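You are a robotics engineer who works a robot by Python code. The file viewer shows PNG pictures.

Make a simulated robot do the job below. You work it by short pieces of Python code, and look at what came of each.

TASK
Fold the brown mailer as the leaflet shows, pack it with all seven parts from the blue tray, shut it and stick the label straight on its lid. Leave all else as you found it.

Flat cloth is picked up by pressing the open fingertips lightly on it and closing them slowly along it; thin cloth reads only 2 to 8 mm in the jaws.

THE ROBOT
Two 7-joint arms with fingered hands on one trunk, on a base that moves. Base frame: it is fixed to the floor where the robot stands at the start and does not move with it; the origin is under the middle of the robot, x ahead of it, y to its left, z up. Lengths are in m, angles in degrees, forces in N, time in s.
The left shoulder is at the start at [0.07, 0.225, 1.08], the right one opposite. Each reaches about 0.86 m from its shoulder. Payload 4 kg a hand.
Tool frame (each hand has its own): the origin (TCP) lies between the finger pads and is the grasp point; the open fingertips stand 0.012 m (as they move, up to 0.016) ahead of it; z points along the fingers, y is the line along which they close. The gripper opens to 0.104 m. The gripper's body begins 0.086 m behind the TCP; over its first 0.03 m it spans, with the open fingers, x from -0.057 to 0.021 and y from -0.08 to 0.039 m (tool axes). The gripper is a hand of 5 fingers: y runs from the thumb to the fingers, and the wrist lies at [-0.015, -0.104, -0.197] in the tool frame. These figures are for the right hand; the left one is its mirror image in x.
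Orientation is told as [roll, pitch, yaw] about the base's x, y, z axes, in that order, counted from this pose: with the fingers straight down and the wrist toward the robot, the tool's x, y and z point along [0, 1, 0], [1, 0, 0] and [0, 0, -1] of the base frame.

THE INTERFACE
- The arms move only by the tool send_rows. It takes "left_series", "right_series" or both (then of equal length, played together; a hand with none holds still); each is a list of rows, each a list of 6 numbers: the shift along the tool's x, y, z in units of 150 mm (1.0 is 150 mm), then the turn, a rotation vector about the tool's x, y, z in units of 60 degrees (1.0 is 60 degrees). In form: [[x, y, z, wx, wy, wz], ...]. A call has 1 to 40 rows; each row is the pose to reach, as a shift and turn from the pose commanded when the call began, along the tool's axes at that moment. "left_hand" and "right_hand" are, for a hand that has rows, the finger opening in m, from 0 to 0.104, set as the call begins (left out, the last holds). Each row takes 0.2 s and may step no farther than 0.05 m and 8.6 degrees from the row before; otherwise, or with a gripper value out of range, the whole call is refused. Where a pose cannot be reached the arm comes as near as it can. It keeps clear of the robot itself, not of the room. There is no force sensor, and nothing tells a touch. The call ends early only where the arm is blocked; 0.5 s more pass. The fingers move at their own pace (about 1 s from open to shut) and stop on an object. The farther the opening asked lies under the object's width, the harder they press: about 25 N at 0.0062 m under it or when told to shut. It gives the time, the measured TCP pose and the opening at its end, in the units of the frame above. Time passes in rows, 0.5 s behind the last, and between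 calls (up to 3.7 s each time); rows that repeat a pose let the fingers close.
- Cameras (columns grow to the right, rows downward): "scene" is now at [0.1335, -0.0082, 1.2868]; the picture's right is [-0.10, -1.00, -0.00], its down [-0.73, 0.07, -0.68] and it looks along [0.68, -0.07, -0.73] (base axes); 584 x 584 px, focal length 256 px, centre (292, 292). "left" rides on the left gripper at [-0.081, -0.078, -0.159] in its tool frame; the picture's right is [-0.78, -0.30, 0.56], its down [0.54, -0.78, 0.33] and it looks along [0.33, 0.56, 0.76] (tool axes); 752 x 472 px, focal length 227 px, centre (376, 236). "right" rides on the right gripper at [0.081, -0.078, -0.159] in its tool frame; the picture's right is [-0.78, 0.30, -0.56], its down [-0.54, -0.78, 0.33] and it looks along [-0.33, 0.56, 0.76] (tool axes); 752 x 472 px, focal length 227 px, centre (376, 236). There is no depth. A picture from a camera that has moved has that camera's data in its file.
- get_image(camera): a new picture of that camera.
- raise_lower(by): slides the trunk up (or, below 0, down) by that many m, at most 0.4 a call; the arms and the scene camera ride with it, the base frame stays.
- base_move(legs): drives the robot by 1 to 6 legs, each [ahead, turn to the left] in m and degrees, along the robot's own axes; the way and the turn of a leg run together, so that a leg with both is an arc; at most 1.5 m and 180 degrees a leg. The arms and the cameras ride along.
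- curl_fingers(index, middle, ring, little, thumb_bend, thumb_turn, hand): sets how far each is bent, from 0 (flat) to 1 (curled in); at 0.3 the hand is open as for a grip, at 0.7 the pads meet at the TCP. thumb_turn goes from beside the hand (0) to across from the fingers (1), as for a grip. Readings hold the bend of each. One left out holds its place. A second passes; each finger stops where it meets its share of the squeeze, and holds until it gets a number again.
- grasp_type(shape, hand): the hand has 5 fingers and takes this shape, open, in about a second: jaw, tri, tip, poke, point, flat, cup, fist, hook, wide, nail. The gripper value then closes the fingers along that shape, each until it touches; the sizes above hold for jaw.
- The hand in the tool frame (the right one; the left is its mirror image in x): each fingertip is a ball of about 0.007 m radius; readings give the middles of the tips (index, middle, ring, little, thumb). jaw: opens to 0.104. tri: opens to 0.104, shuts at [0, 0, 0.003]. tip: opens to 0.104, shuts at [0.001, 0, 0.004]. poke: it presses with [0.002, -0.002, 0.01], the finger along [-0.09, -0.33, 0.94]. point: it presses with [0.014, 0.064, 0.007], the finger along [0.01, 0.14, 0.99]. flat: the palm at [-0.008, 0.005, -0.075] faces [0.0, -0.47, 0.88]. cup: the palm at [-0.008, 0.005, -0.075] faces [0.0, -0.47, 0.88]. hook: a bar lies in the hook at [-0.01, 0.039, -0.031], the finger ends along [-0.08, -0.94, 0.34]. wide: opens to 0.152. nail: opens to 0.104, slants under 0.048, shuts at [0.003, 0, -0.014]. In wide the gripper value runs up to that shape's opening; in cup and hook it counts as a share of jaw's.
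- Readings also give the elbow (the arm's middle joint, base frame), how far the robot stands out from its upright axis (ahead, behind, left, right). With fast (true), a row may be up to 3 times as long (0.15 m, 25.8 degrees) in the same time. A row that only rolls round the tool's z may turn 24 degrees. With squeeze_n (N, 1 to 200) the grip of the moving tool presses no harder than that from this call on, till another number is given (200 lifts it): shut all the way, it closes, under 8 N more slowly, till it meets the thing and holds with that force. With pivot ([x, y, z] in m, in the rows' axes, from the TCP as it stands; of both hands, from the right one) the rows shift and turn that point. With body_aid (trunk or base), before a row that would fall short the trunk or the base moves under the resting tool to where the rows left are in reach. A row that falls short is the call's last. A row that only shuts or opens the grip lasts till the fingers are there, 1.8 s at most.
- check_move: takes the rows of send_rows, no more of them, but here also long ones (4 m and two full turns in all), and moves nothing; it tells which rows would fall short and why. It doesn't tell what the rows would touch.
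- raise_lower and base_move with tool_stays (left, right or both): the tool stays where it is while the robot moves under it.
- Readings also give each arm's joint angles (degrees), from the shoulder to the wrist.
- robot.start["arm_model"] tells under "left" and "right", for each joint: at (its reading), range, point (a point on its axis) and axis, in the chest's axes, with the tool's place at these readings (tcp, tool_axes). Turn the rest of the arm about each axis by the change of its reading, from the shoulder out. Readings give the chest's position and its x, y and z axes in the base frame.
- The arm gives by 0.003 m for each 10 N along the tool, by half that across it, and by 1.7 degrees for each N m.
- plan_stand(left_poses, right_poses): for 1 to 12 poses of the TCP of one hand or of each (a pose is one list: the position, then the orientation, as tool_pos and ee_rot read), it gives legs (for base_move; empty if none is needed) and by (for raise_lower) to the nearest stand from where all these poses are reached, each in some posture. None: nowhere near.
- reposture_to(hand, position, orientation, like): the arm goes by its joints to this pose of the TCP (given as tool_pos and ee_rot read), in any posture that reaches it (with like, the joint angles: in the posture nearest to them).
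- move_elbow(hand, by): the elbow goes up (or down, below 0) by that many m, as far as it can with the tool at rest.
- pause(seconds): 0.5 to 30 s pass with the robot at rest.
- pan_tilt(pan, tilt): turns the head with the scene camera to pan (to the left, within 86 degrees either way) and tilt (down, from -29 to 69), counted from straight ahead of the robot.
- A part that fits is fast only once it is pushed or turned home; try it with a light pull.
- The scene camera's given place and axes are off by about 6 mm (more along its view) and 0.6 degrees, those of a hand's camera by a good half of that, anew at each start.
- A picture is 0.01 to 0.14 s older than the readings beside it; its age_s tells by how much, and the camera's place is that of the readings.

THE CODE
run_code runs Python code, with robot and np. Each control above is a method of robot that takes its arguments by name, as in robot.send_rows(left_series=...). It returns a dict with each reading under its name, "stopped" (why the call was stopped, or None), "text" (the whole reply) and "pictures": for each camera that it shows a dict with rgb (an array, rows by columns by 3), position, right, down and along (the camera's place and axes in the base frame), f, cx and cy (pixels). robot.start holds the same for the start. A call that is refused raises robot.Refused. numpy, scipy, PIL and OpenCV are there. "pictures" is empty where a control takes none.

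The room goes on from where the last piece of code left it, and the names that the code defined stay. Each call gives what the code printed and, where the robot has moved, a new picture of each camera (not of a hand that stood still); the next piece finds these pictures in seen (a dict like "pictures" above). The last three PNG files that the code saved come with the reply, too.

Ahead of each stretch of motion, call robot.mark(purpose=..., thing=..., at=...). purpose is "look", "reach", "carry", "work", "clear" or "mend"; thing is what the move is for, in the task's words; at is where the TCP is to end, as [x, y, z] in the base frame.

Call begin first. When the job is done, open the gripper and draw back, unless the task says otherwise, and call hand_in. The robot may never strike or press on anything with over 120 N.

Request:
begin()

```text
The code runs in /workdir/runs/start0.
time_s: 0.0
left_tool_pos: [0.5755, 0.1651, 0.9335]
left_ee_rot: [0.0, 0.1, 0.0]
left_finger_gap: 0.1038
left_shape: jaw
left_bend: [0.3, 0.3, 0.3, 0.3, 0.3, 0.97]
left_fingertips: [[-0.0058, 0.0572, 0.0025], [0.0103, 0.0587, 0.0044], [0.0279, 0.0602, -0.0001], [0.0428, 0.057, -0.0189], [-0.0001, -0.0582, 0.0026]]
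left_joint angles: [48.8, 13.5, -19.2, 108.7, 18.1, -114.7, 24.5]
left_elbow: [0.323, 0.2953, 0.8808]
right_tool_pos: [0.4432, -0.3083, 0.9353]
right_ee_rot: [0.0, 0.0, -0.1]
right_finger_gap: 0.1035
right_shape: jaw
right_bend: [0.3, 0.3, 0.3, 0.3, 0.3, 0.97]
right_fingertips: [[0.0057, 0.0581, 0.003], [-0.011, 0.0587, 0.0044], [-0.0285, 0.0588, 0.0], [-0.0429, 0.0571, -0.0194], [0.0, -0.06, 0.0016]]
right_joint angles: [35.2, 68.5, -15.3, 133.4, 62.9, -93.0, 45.2]
right_elbow: [0.1573, -0.529, 0.9885]
trunk travel left (down, up): [-0.575, 0.365]
robot x, y, heading: [-0.0001, 0.0009, 0.1]
stands out: [0.651, 0.27, 0.361, 0.609]
chest position: [-0.0004, 0.0002, 1.0794]
chest axes: [[1.0, 0.0, -0.0002], [0.0, 1.0, 0.0001], [0.0002, -0.0001, 1.0]]
head pan, tilt: [-5.5, 47.0]
at 0 s; pictures: scene, right, left
```

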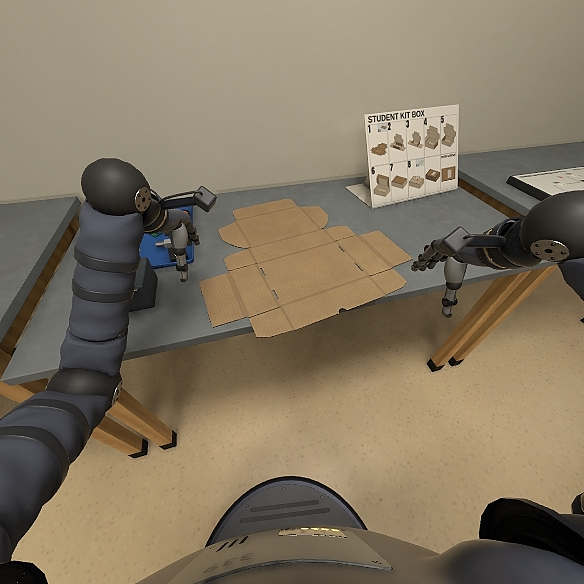

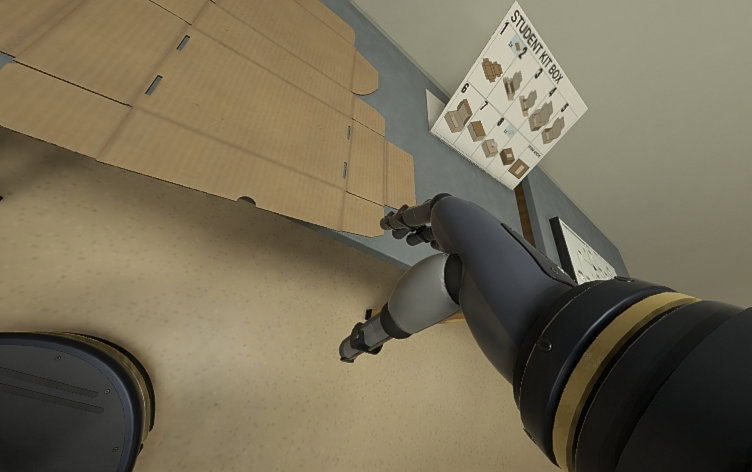

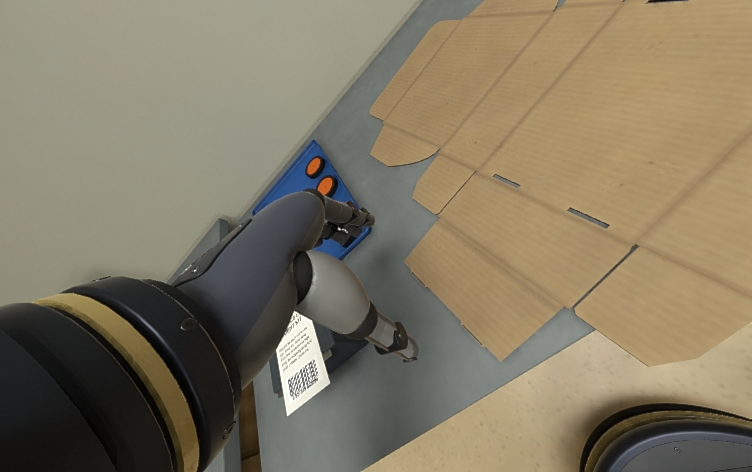

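```python
import json, os
from PIL import Image
print(robot.start.keys())
for k,v in robot.start.items():
    if k not in ('pictures',): print(k, v)
for c,p in robot.start['pictures'].items():
    print(c, {k:(v if k!='rgb' else v.shape) for k,v in p.items()})
print(os.getcwd(), os.listdir('.'))
P0=robot.start['pictures']
def crop(p,box,s,name):
    im=Image.fromarray(p['rgb'] if isinstance(p,dict) else p).crop(box)
    im=im.resize((int(im.width*s),int(im.height*s)),Image.LANCZOS); im.save(name)
crop(P0['scene'],(350,95,470,215),8,'a.png')
crop(P0['right'],(420,0,600,200),5,'b.png')
crop(P0['scene'],(120,170,430,350),4,'c.png')
```

```text
dict_keys(['stopped', 'text', 'time_s', 'left_tool_pos', 'left_ee_rot', 'left_finger_gap', 'left_shape', 'left_bend', 'left_fingertips', 'left_joint angles', 'left_elbow', 'right_tool_pos', 'right_ee_rot', 'right_finger_gap', 'right_shape', 'right_bend', 'right_fingertips', 'right_joint angles', 'right_elbow', 'trunk travel left (down, up)', 'robot x, y, heading', 'stands out', 'chest position', 'chest axes', 'head pan, tilt', 'pictures', 'arm_model'])
stopped None
text time_s: 0.0
left_tool_pos: [0.5755, 0.1651, 0.9335]
left_ee_rot: [0.0, 0.1, 0.0]
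left_finger_gap: 0.1038
left_shape: jaw
left_bend: [0.3, 0.3, 0.3, 0.3, 0.3, 0.97]
left_fingertips: [[-0.0058, 0.0572, 0.0025], [0.0103, 0.0587, 0.0044], [0.0279, 0.0602, -0.0001], [0.0428, 0.057, -0.0189], [-0.0001, -0.0582, 0.0026]]
left_joint angles: [48.8, 13.5, -19.2, 108.7, 18.1, -114.7, 24.5]
left_elbow: [0.323, 0.2953, 0.8808]
right_tool_pos: [0.4432, -0.3083, 0.9353]
right_ee_rot: [0.0, 0.0, -0.1]
right_finger_gap: 0.1035
right_shape: jaw
right_bend: [0.3, 0.3, 0.3, 0.3, 0.3, 0.97]
right_fingertips: [[0.0057, 0.0581, 0.003], [-0.011, 0.0587, 0.0044], [-0.0285, 0.0588, 0.0], [-0.0429, 0.0571, -0.0194], [0.0, -0.06, 0.0016]]
right_joint angles: [35.2, 68.5, -15.3, 133.4, 62.9, -93.0, 45.2]
right_elbow: [0.1573, -0.529, 0.9885]
trunk travel left (down, up): [-0.575, 0.365]
robot x, y, heading: [-0.0001, 0.0009, 0.1]
stands out: [0.651, 0.27, 0.361, 0.609]
chest position: [-0.0004, 0.0002, 1.0794]
chest axes: [[1.0, 0.0, -0.0002], [0.0, 1.0, 0.0001], [0.0002, -0.0001, 1.0]]
head pan, tilt: [-5.5, 47.0]
time_s 0.0
left_tool_pos [0.5755, 0.1651, 0.9335]
left_ee_rot [0.0, 0.1, 0.0]
left_finger_gap 0.1038
left_shape jaw
left_bend [0.3, 0.3, 0.3, 0.3, 0.3, 0.97]
left_fingertips [[-0.0058, 0.0572, 0.0025], [0.0103, 0.0587, 0.0044], [0.0279, 0.0602, -0.0001], [0.0428, 0.057, -0.0189], [-0.0001, -0.0582, 0.0026]]
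left_joint angles [48.8, 13.5, -19.2, 108.7, 18.1, -114.7, 24.5]
left_elbow [0.323, 0.2953, 0.8808]
right_tool_pos [0.4432, -0.3083, 0.9353]
right_ee_rot [0.0, 0.0, -0.1]
right_finger_gap 0.1035
right_shape jaw
right_bend [0.3, 0.3, 0.3, 0.3, 0.3, 0.97]
right_fingertips [[0.0057, 0.0581, 0.003], [-0.011, 0.0587, 0.0044], [-0.0285, 0.0588, 0.0], [-0.0429, 0.0571, -0.0194], [0.0, -0.06, 0.0016]]
right_joint angles [35.2, 68.5, -15.3, 133.4, 62.9, -93.0, 45.2]
right_elbow [0.1573, -0.529, 0.9885]
trunk travel left (down, up) [-0.575, 0.365]
robot x, y, heading [-0.0001, 0.0009, 0.1]
stands out [0.651, 0.27, 0.361, 0.609]
chest position [-0.0004, 0.0002, 1.0794]
chest axes [[1.0, 0.0, -0.0002], [0.0, 1.0, 0.0001], [0.0002, -0.0001, 1.0]]
head pan, tilt [-5.5, 47.0]
arm_model {'left': {'at': [48.75, 13.45, -19.19, 108.73, 18.11, -114.65, 24.53], 'range': [[-66.0, 170.0], [-23.0, 147.0], [-147.0, 147.0], [2.0, 144.0], [-164.0, 164.0], [-115.0, 115.0], [-172.0, 172.0]], 'point': [[0.0698, 0.1551, 0.0001], [0.0698, 0.2251, 0.0001], [0.1422, 0.2481, -0.0634], [0.3248, 0.2955, -0.1983], [0.3836, 0.2604, -0.1238], [0.4699, 0.1808, 0.0513], [0.503, 0.1808, 0.0074]], 'axis': [[0.0, -1.0, 0.0001], [0.6592, 0.0001, 0.752], [-0.7313, -0.2326, 0.6412], [-0.0515, -0.9185, -0.392], [-0.4093, 0.3774, -0.8307], [-0.3321, -0.9096, -0.2496], [-0.6017, 0.0005, 0.7987]], 'slides': [False, False, False, False, False, False, False], 'tcp': [0.5743, 0.1657, -0.146], 'tool_axes': [[0.0005, 1.0, -0.0002], [1.0, -0.0005, -0.0002], [-0.0002, -0.0002, -1.0]]}, 'right': {'at': [35.21, 68.47, -15.29, 133.39, 62.86, -92.97, 45.21], 'range': [[-66.0, 170.0], [-23.0, 147.0], [-147.0, 147.0], [2.0, 144.0], [-164.0, 164.0], [-115.0, 115.0], [-172.0, 172.0]], 'point': [[0.0698, -0.1549, 0.0001], [0.0698, -0.2249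, 0.0001], [0.0908, -0.317, -0.0296], [0.1583, -0.5299, -0.0917], [0.2267, -0.4718, -0.0451], [0.3384, -0.3222, 0.0529], [0.3716, -0.3222, 0.0089]], 'axis': [[0.0, -1.0, 0.0001], [-0.8169, -0.0001, -0.5768], [0.2117, -0.9303, -0.2997], [-0.3021, -0.3539, 0.8852], [0.5301, 0.7094, 0.4645], [0.5673, -0.7039, 0.4275], [0.602, 0.0001, -0.7985]], 'slides': [False, False, False, False, False, False, False], 'tcp': [0.4429, -0.3072, -0.1444], 'tool_axes': [[-0.0007, 1.0, -0.0004], [1.0, 0.0007, 0.0002], [0.0002, -0.0004, -1.0]]}}
scene {'position': array([ 0.1335, -0.0082,  1.2868]), 'right': array([-9.630e-02, -9.954e-01, -1.000e-04]), 'down': array([-0.728 ,  0.0705, -0.6819]), 'along': array([ 0.6788, -0.0656, -0.7314]), 'f': 256.0, 'cx': 292.0, 'cy': 292.0, 'age_s': 0.017, 'rgb': (584, 584, 3)}
right {'position': array([ 0.3645, -0.2258,  1.095 ]), 'right': array([ 0.2972, -0.7763,  0.5559]), 'down': array([-0.7759, -0.5357, -0.3332]), 'along': array([ 0.5565, -0.3324, -0.7615]), 'f': 226.7, 'cx': 376.0, 'cy': 236.0, 'age_s': 0.037, 'rgb': (472, 752, 3)}
left {'position': array([0.4947, 0.0834, 1.0921]), 'right': array([-0.2948, -0.7777, -0.5552]), 'down': array([-0.7778,  0.5328, -0.3333]), 'along': array([ 0.555 ,  0.3336, -0.762 ]), 'f': 226.7, 'cx': 376.0, 'cy': 236.0, 'age_s': 0.04, 'rgb': (472, 752, 3)}
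/workdir/runs/start0 ['now.json', '.link', '.new', '.mark', '.shown', 'printed.txt', 'pics']
at 0 s; pictures: a.png, b.png, c.png
```

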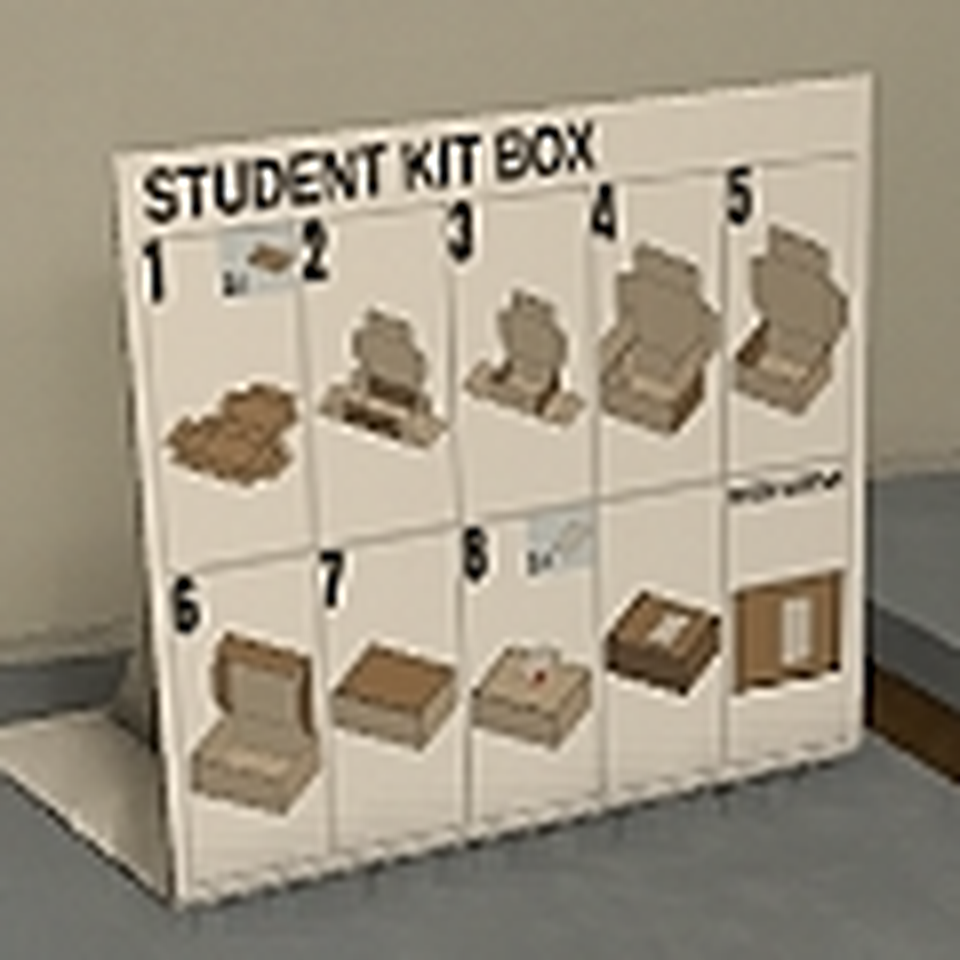

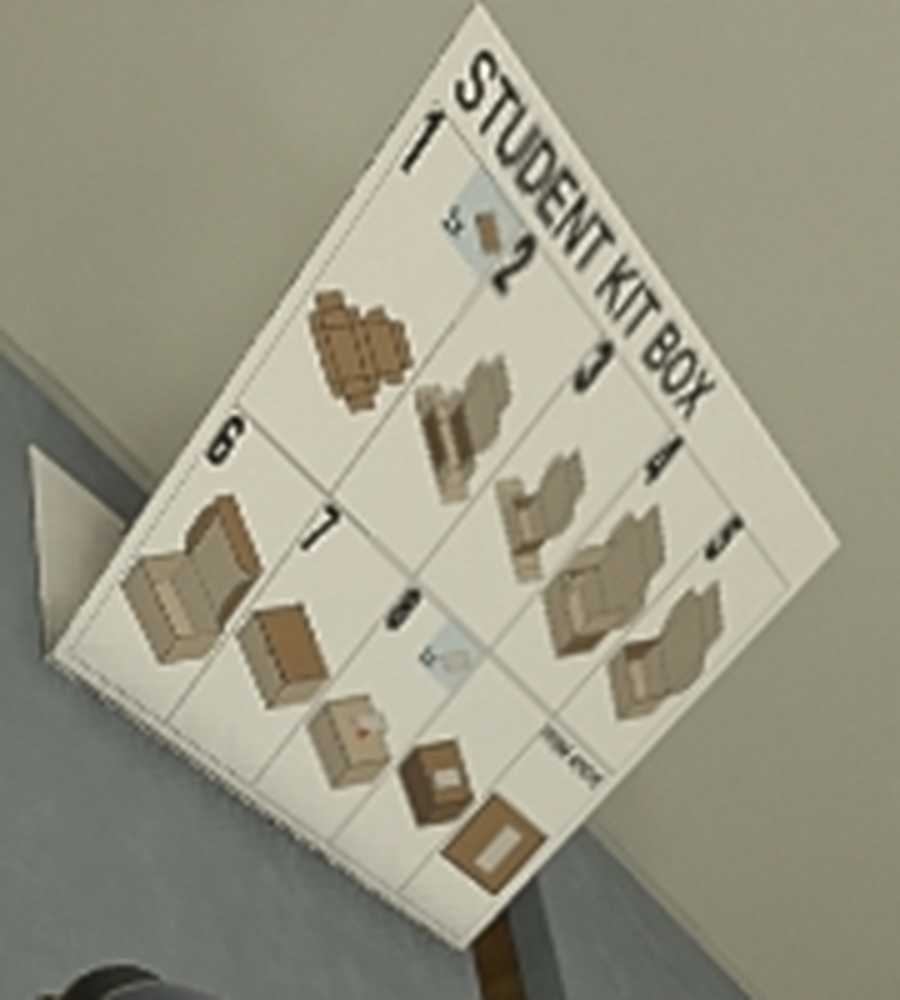

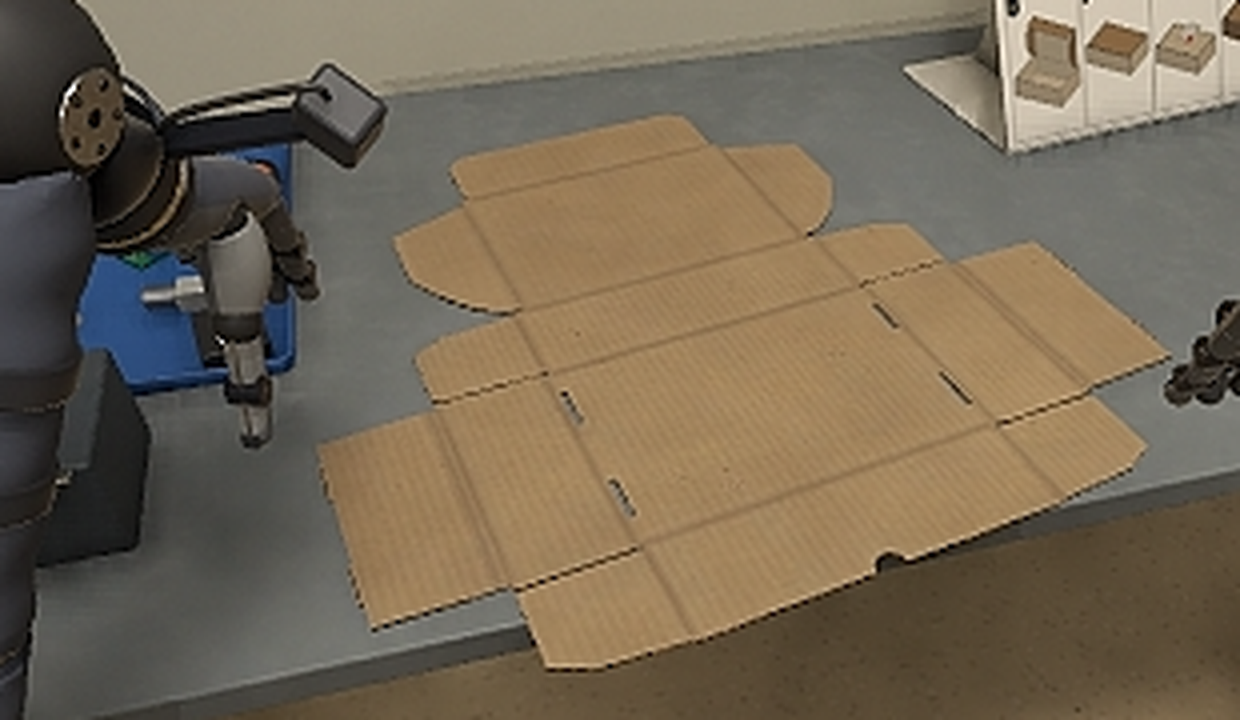

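```python
from PIL import ImageDraw
import cv2
from scipy.spatial.transform import Rotation as Rot
def ray(p,u,v):
    d=p['along']+p['right']*(u-p['cx'])/p['f']+p['down']*(v-p['cy'])/p['f']
    return np.array(p['position']), d/np.linalg.norm(d)
def onz(p,u,v,z):
    o,d=ray(p,u,v); return o+d*(z-o[2])/d[2]
def proj(p,X):
    X=np.asarray(X,float)-p['position']
    z=X@p['along']
    return np.stack([p['cx']+p['f']*(X@p['right'])/z, p['cy']+p['f']*(X@p['down'])/z],-1)
def tri(*obs):
    A=np.zeros((3,3));b=np.zeros(3);R=[]
    for p,u,v in obs:
        o,d=ray(p,u,v);M=np.eye(3)-np.outer(d,d);A+=M;b+=M@o;R.append((o,M))
    X=np.linalg.solve(A,b)
    return X,[round(float(np.linalg.norm(M@(X-o))),4) for o,M in R]
def gcrop(p,box,s,name,step=20,pts=None,lines=None):
    rgb=p['rgb'] if isinstance(p,dict) else p
    im=Image.fromarray(rgb).crop(box)
    im=im.resize((int(im.width*s),int(im.height*s)),Image.BICUBIC)
    d=ImageDraw.Draw(im)
    if step:
        for x in range((box[0]//step+1)*step,box[2],step):
            X=(x-box[0])*s; d.line([(X,0),(X,8)],fill=(255,255,0)); d.text((X+2,8),str(x),fill=(255,255,0))
        for y in range((box[1]//step+1)*step,box[3],step):
            Y=(y-box[1])*s; d.line([(0,Y),(8,Y)],fill=(255,255,0)); d.text((10,Y-5),str(y),fill=(255,255,0))
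    if pts is not None:
        for q in pts:
            u,v=proj(p,q); X=(u-box[0])*s;Y=(v-box[1])*s
            d.ellipse([X-3,Y-3,X+3,Y+3],outline=(255,0,0))
    if lines is not None:
        for L in lines:
            uv=proj(p,np.array(L)); d.line([((u-box[0])*s,(v-box[1])*s) for u,v in uv],fill=(0,255,0))
    im.save(name)
gcrop(P0['left'],(350,0,752,380),3,'a.png')
gcrop(P0['right'],(0,0,440,260),3,'b.png')
gcrop(P0['scene'],(190,190,420,345),6,'c.png',step=10)
```

```text
at 0 s; pictures: a.png, b.png, c.png
```

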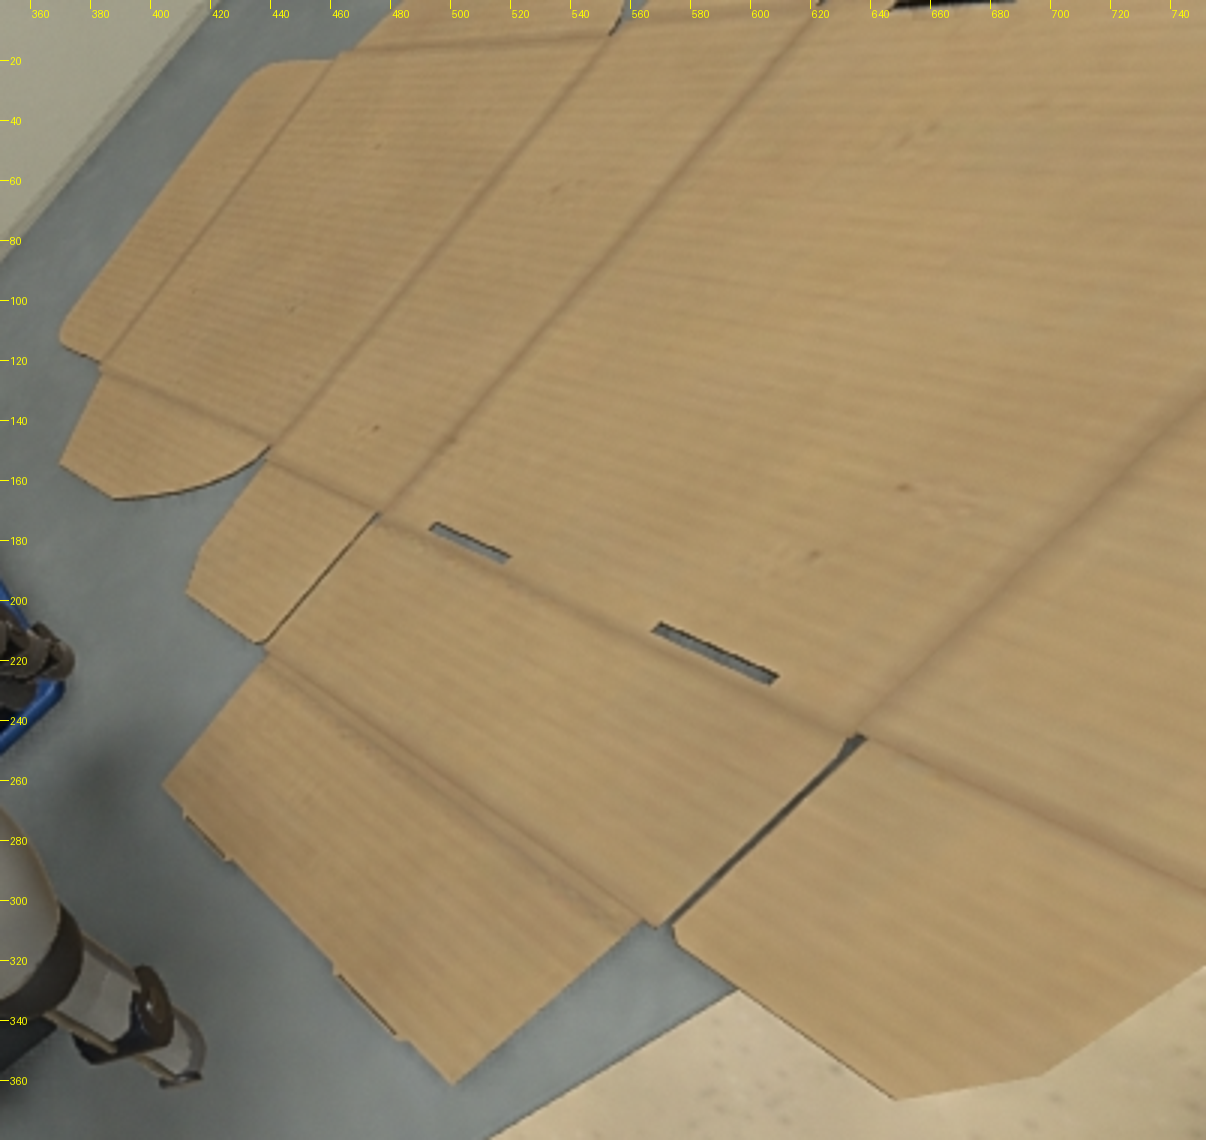

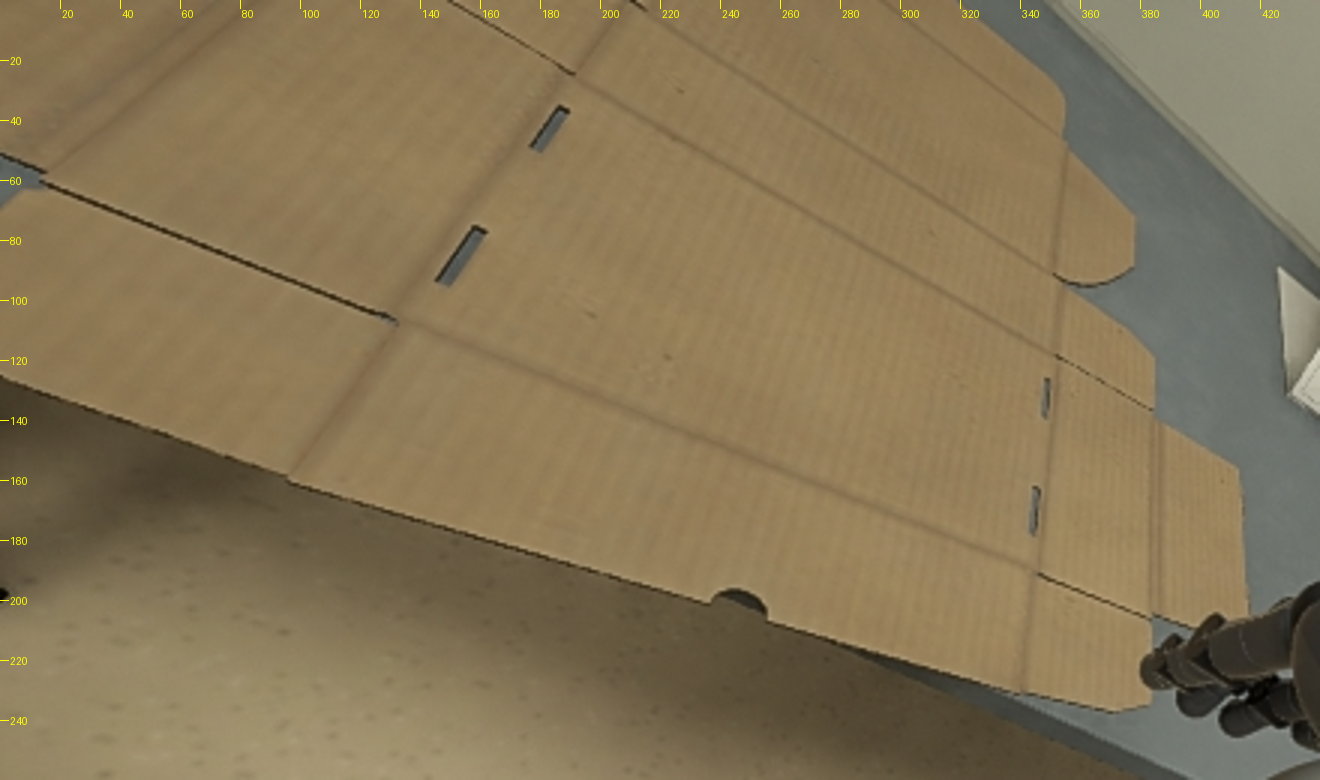

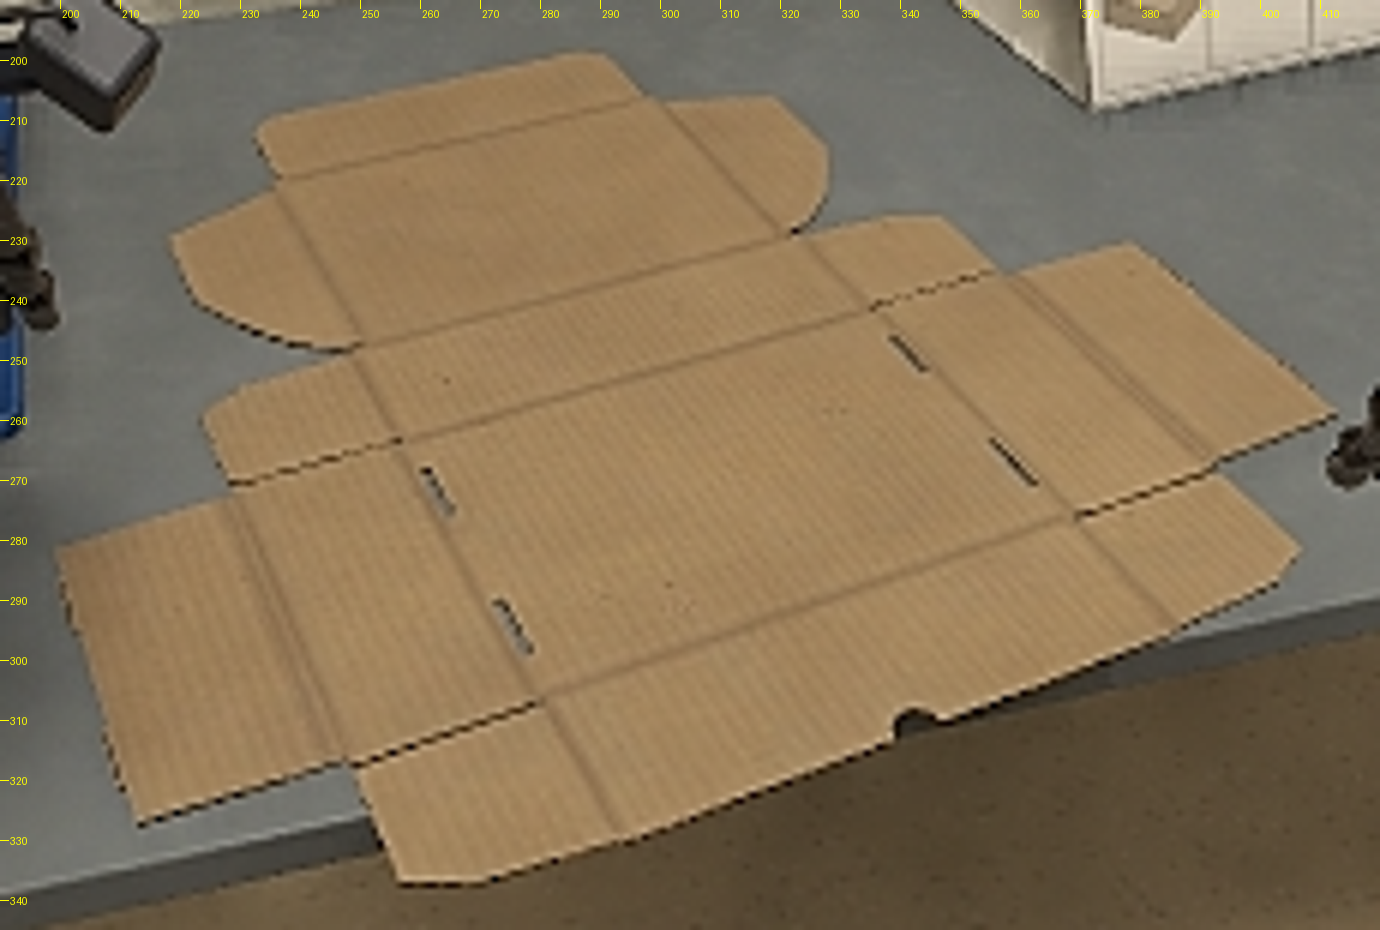

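```python
S,L,Rr=P0['scene'],P0['left'],P0['right']
def c_(x,y):return (S,190+x/6,190+y/6)
def l_(x,y):return (L,350+x/3,y/3)
def r_(x,y):return (Rr,x/3,y/3)
for n,o in dict(slotLF=[c_(513,626),l_(715,654),r_(461,256)],slotLB=[c_(438,491),l_(470,542),r_(550,129)],
  cLF=[c_(541,702),l_(862,736),r_(397,321)],cLB=[c_(402,440),l_(379,514),r_(574,74)],
  slotRF=[c_(1013,462),r_(1035,510)],slotRB=[c_(908,353),r_(1046,397)],
  LFo=[c_(138,826),l_(453,1084)],LBo=[c_(55,548),l_(162,785)],RBo=[c_(1132,242),r_(1241,468)],
  lidR=[c_(790,233),l_(610,35),r_(1054,274)],spot=[c_(669,585),l_(903,487),r_(667,357)]).items():
    print(n,*tri(*o))
def topview(p,z,x0,x1,y0,y1,res=0.0005,name=None,grid=0.05):
    xs=np.arange(x1,x0,-res);ys=np.arange(y1,y0,-res)
    Y,X=np.meshgrid(ys,xs)
    uv=proj(p,np.stack([X,Y,np.full_like(X,z)],-1)).astype(np.float32)-0.5
    im=cv2.remap(p['rgb'],uv[...,0],uv[...,1],cv2.INTER_CUBIC)
    im=Image.fromarray(im);d=ImageDraw.Draw(im)
    if grid:
      for x in np.arange(np.ceil(x0/grid)*grid,x1,grid):
        r=(x1-x)/res;d.text((2,r),'%.2f'%x,fill=(255,255,0))
        for y in np.arange(np.ceil(y0/grid)*grid,y1,grid):
            c=(y1-y)/res;d.line([(c-3,r),(c+3,r)],fill=(255,0,0));d.line([(c,r-3),(c,r+3)],fill=(255,0,0))
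      for y in np.arange(np.ceil(y0/grid)*grid,y1,grid):
        d.text(((y1-y)/res,2),'%.2f'%y,fill=(255,255,0))
    if name: im.save(name)
    return im
```

```text
slotLF [ 0.57335201 -0.01347246  0.80619537] [0.005, 0.0028, 0.0028]
slotLB [0.66037023 0.01629996 0.8056939 ] [0.0055, 0.0031, 0.0028]
cLF [ 0.53266064 -0.02292945  0.80541232] [0.0051, 0.0032, 0.0026]
cLB [0.70016963 0.03416319 0.80408221] [0.0042, 0.0025, 0.002]
slotRF [ 0.66827787 -0.25422078  0.79402926] [0.0016, 0.0016]
slotRB [ 0.75746203 -0.2230929   0.79352784] [0.0016, 0.0016]
LFo [0.4853609  0.1329333  0.80824159] [0.0044, 0.0044]
LBo [0.63209484 0.18319131 0.81507016] [0.0045, 0.0045]
RBo [ 0.86024134 -0.37932688  0.78462588] [0.0004, 0.0004]
lidR [ 0.85536132 -0.17975724  0.80496823] [0.0029, 0.0019, 0.0031]
spot [ 0.59184332 -0.08219158  0.80621319] [0.0048, 0.0027, 0.0028]
at 0 s; pictures: none, as the robot has not moved
```

```python
topview(S,0.805,0.40,1.20,-0.55,0.50,0.0008,'a.png')
topview(L,0.805,0.40,1.20,-0.35,0.60,0.0008,'b.png')
topview(Rr,0.805,0.40,1.20,-0.65,0.30,0.0008,'c.png')
```

```text
at 0 s; pictures: a.png, b.png, c.png
```

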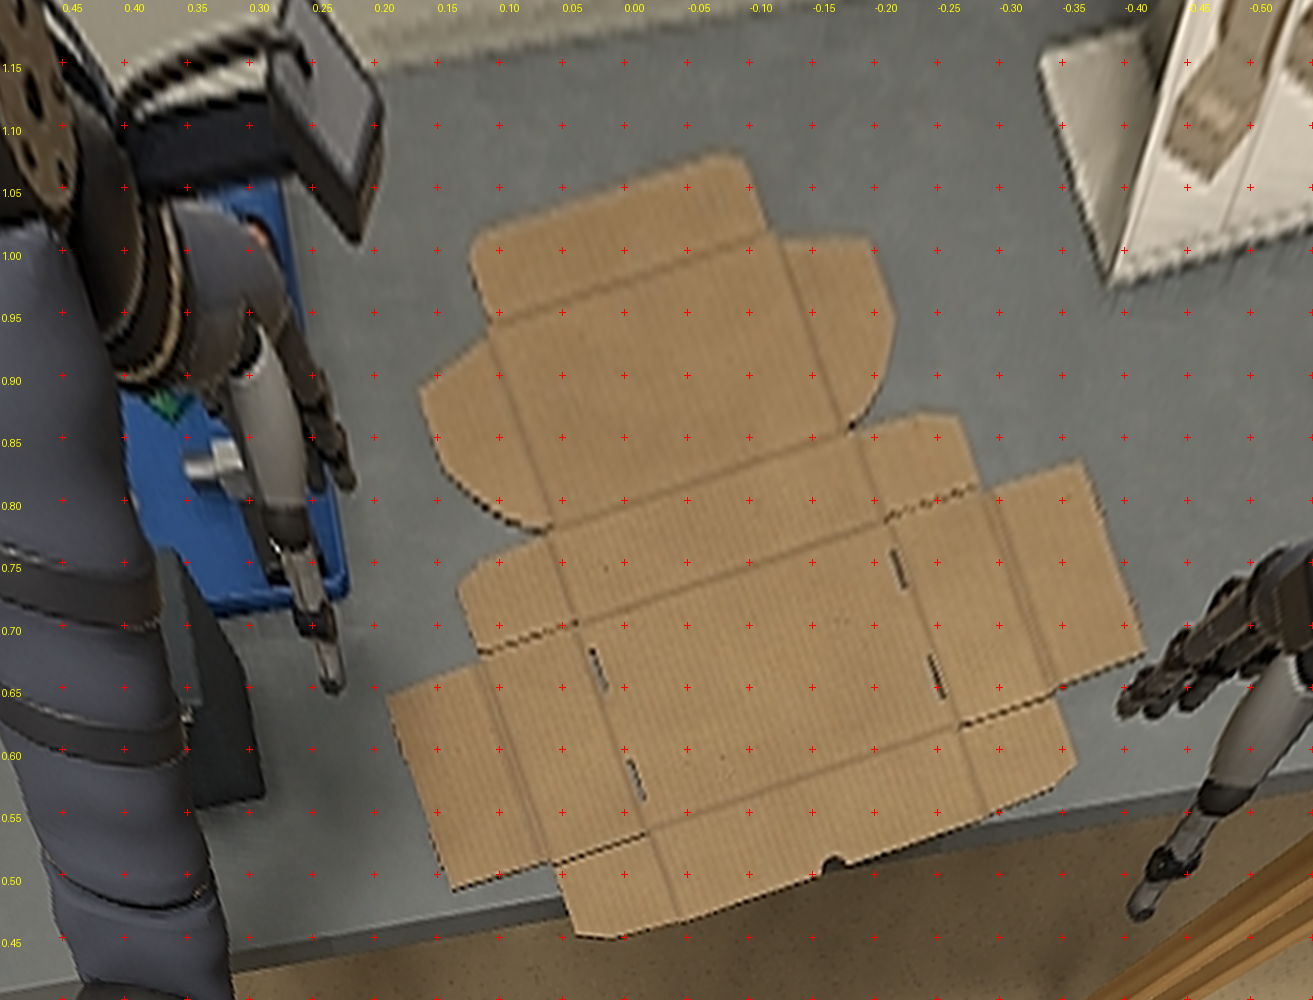

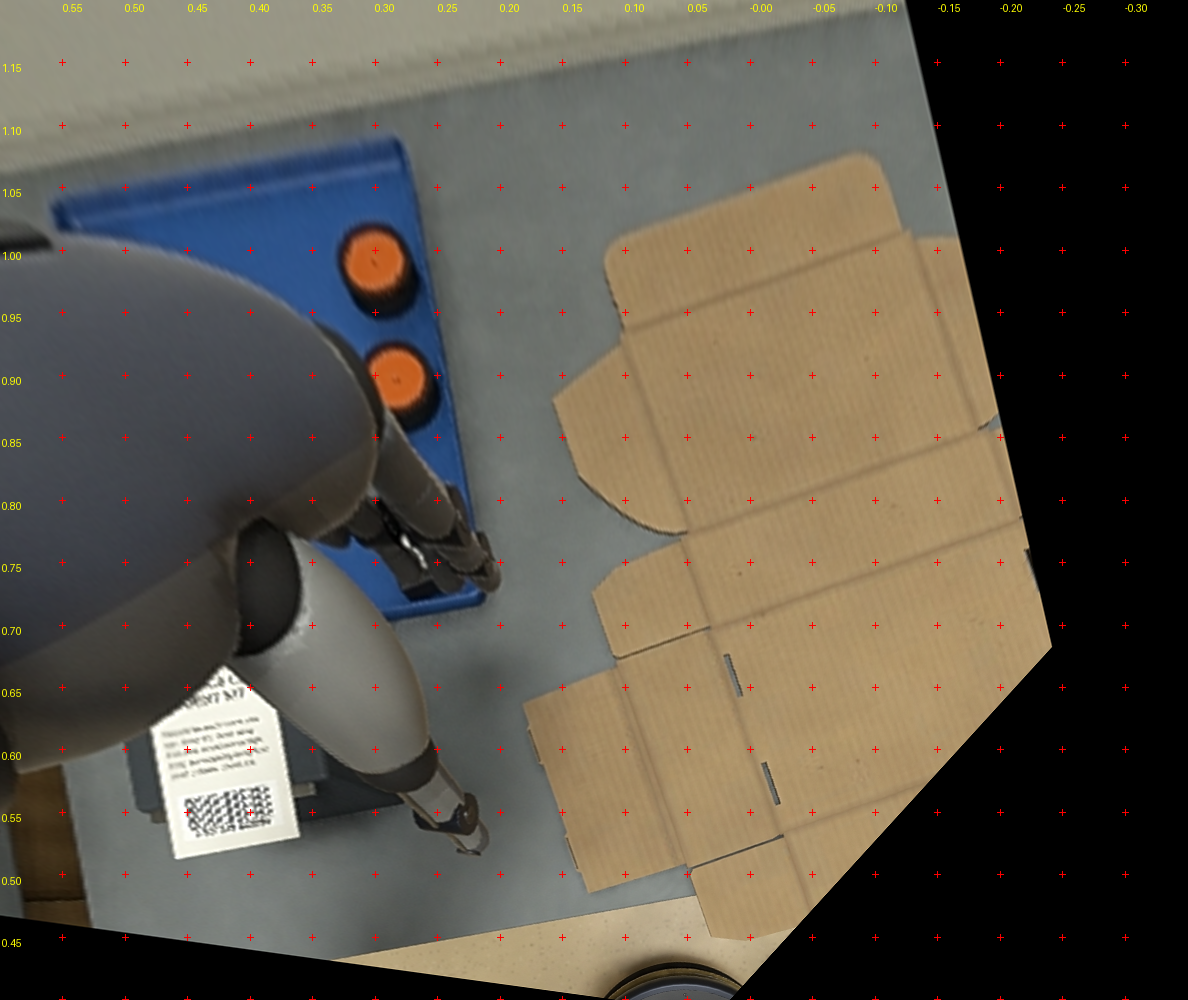

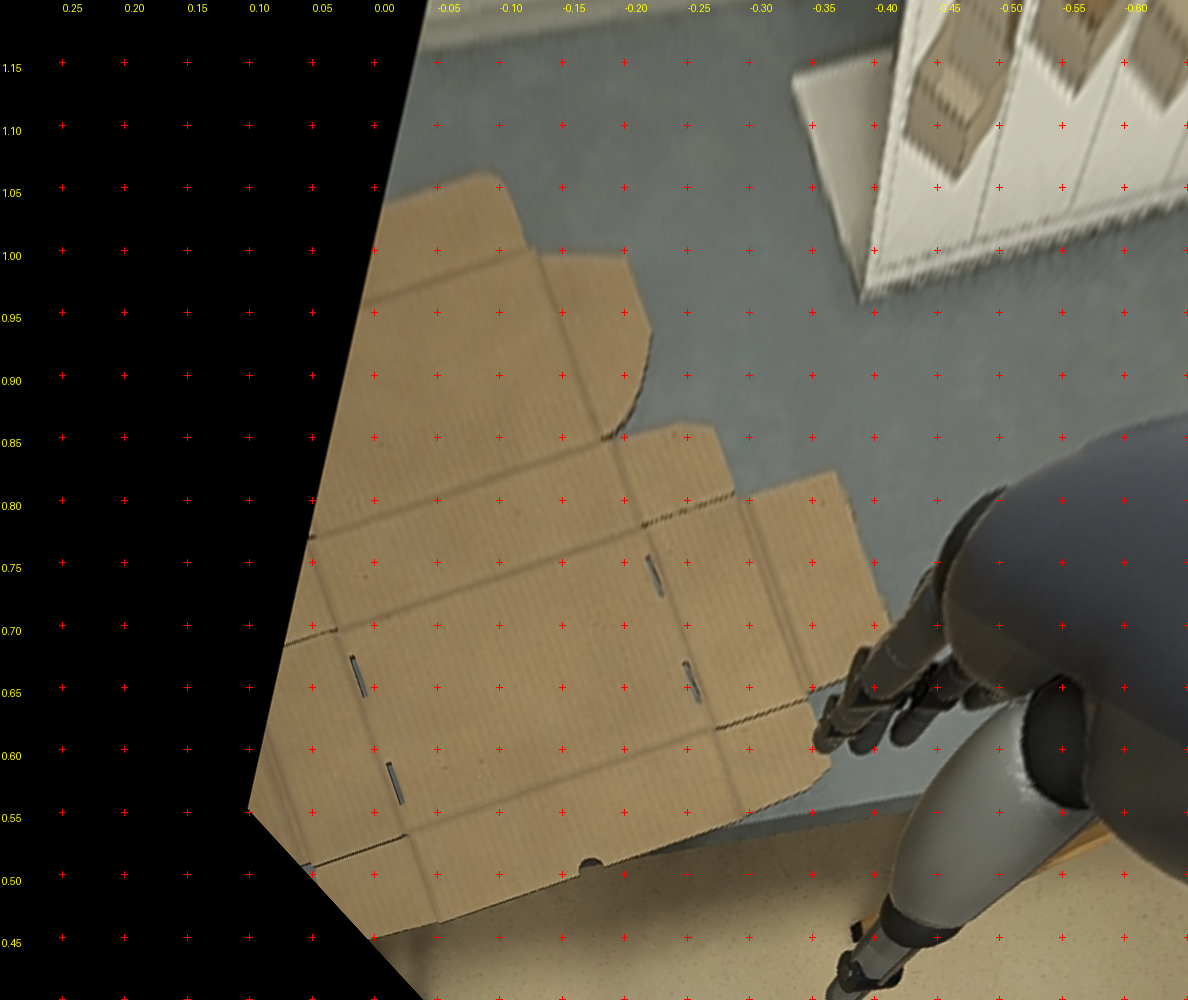

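```python
print([m for m in dir(robot) if not m.startswith('_')])
from scipy.optimize import least_squares
np.set_printoptions(precision=4,suppress=True,linewidth=160)
R0=np.array([[0,1,0],[1,0,0],[0,0,-1.]]).T
def rpy2R(r): return Rot.from_euler('xyz',r,degrees=True).as_matrix()@R0
def R2rpy(R): return Rot.from_matrix(R@R0.T).as_euler('xyz',degrees=True)
AM=robot.start['arm_model']
def fk(h,q,full=False):
    m=AM[h];R=np.eye(3);t=np.zeros(3);pts=[];axs=[]
    for i in range(7):
        p=np.array(m['point'][i]);a=np.array(m['axis'][i]);a=a/np.linalg.norm(a)
        pts.append(R@p+t);axs.append(R@a)
        Ri=Rot.from_rotvec(a*np.radians(q[i]-m['at'][i])).as_matrix()
        t=t+R@(p-Ri@p);R=R@Ri
    P=R@np.array(m['tcp'])+t;Rt=R@np.array(m['tool_axes']).T
    return (P,Rt,np.array(pts),np.array(axs)) if full else (P,Rt)
for h in ('left','right'):
    P,Rt,pts,axs=fk(h,np.zeros(7),True);print(h,P,Rt,pts,axs,sep='\n')
gcrop(S,(395,185,584,335),6,'a.png',step=10)
gcrop(S,(60,150,230,320),6,'b.png',step=10)
gcrop(L,(230,130,440,430),4,'c.png',step=10)
```

```text
['Refused', 'start']
left
[ 0.0346  0.2101 -0.8604]
[[ 0.      0.7987 -0.6017]
 [ 1.      0.0001  0.0001]
 [ 0.0001 -0.6017 -0.7987]]
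[[ 0.0698  0.1551  0.0001]
 [ 0.0698  0.2251  0.0001]
 [ 0.0698  0.2251 -0.0989]
 [ 0.0899  0.2251 -0.33  ]
 [ 0.0699  0.2251 -0.4292]
 [ 0.0699  0.2251 -0.64  ]
 [ 0.0699  0.2251 -0.695 ]]
[[ 0.     -1.      0.0001]
 [ 1.      0.      0.0002]
 [-0.0001  0.      1.    ]
 [-0.0001 -1.     -0.    ]
 [-0.0001 -0.0001  1.    ]
 [-0.0001 -1.     -0.0001]
 [-0.0002 -0.0001  1.    ]]
right
[ 0.0348 -0.21   -0.8603]
[[ 0.0001  0.7988 -0.6016]
 [ 1.     -0.0002 -0.0001]
 [-0.0002 -0.6016 -0.7988]]
[[ 0.0698 -0.1549  0.0001]
 [ 0.0698 -0.2249  0.0001]
 [ 0.0698 -0.2249 -0.0989]
 [ 0.0899 -0.2249 -0.3299]
 [ 0.0699 -0.2249 -0.429 ]
 [ 0.07   -0.2249 -0.6398]
 [ 0.0701 -0.2249 -0.695 ]]
[[ 0.     -1.      0.0001]
 [-1.     -0.     -0.0003]
 [ 0.0002 -0.0001 -1.    ]
 [ 0.0001 -1.      0.0001]
 [ 0.0002 -0.0001 -1.    ]
 [ 0.     -1.      0.0001]
 [ 0.0003 -0.0002 -1.    ]]
at 0 s; pictures: a.png, b.png, c.png
```

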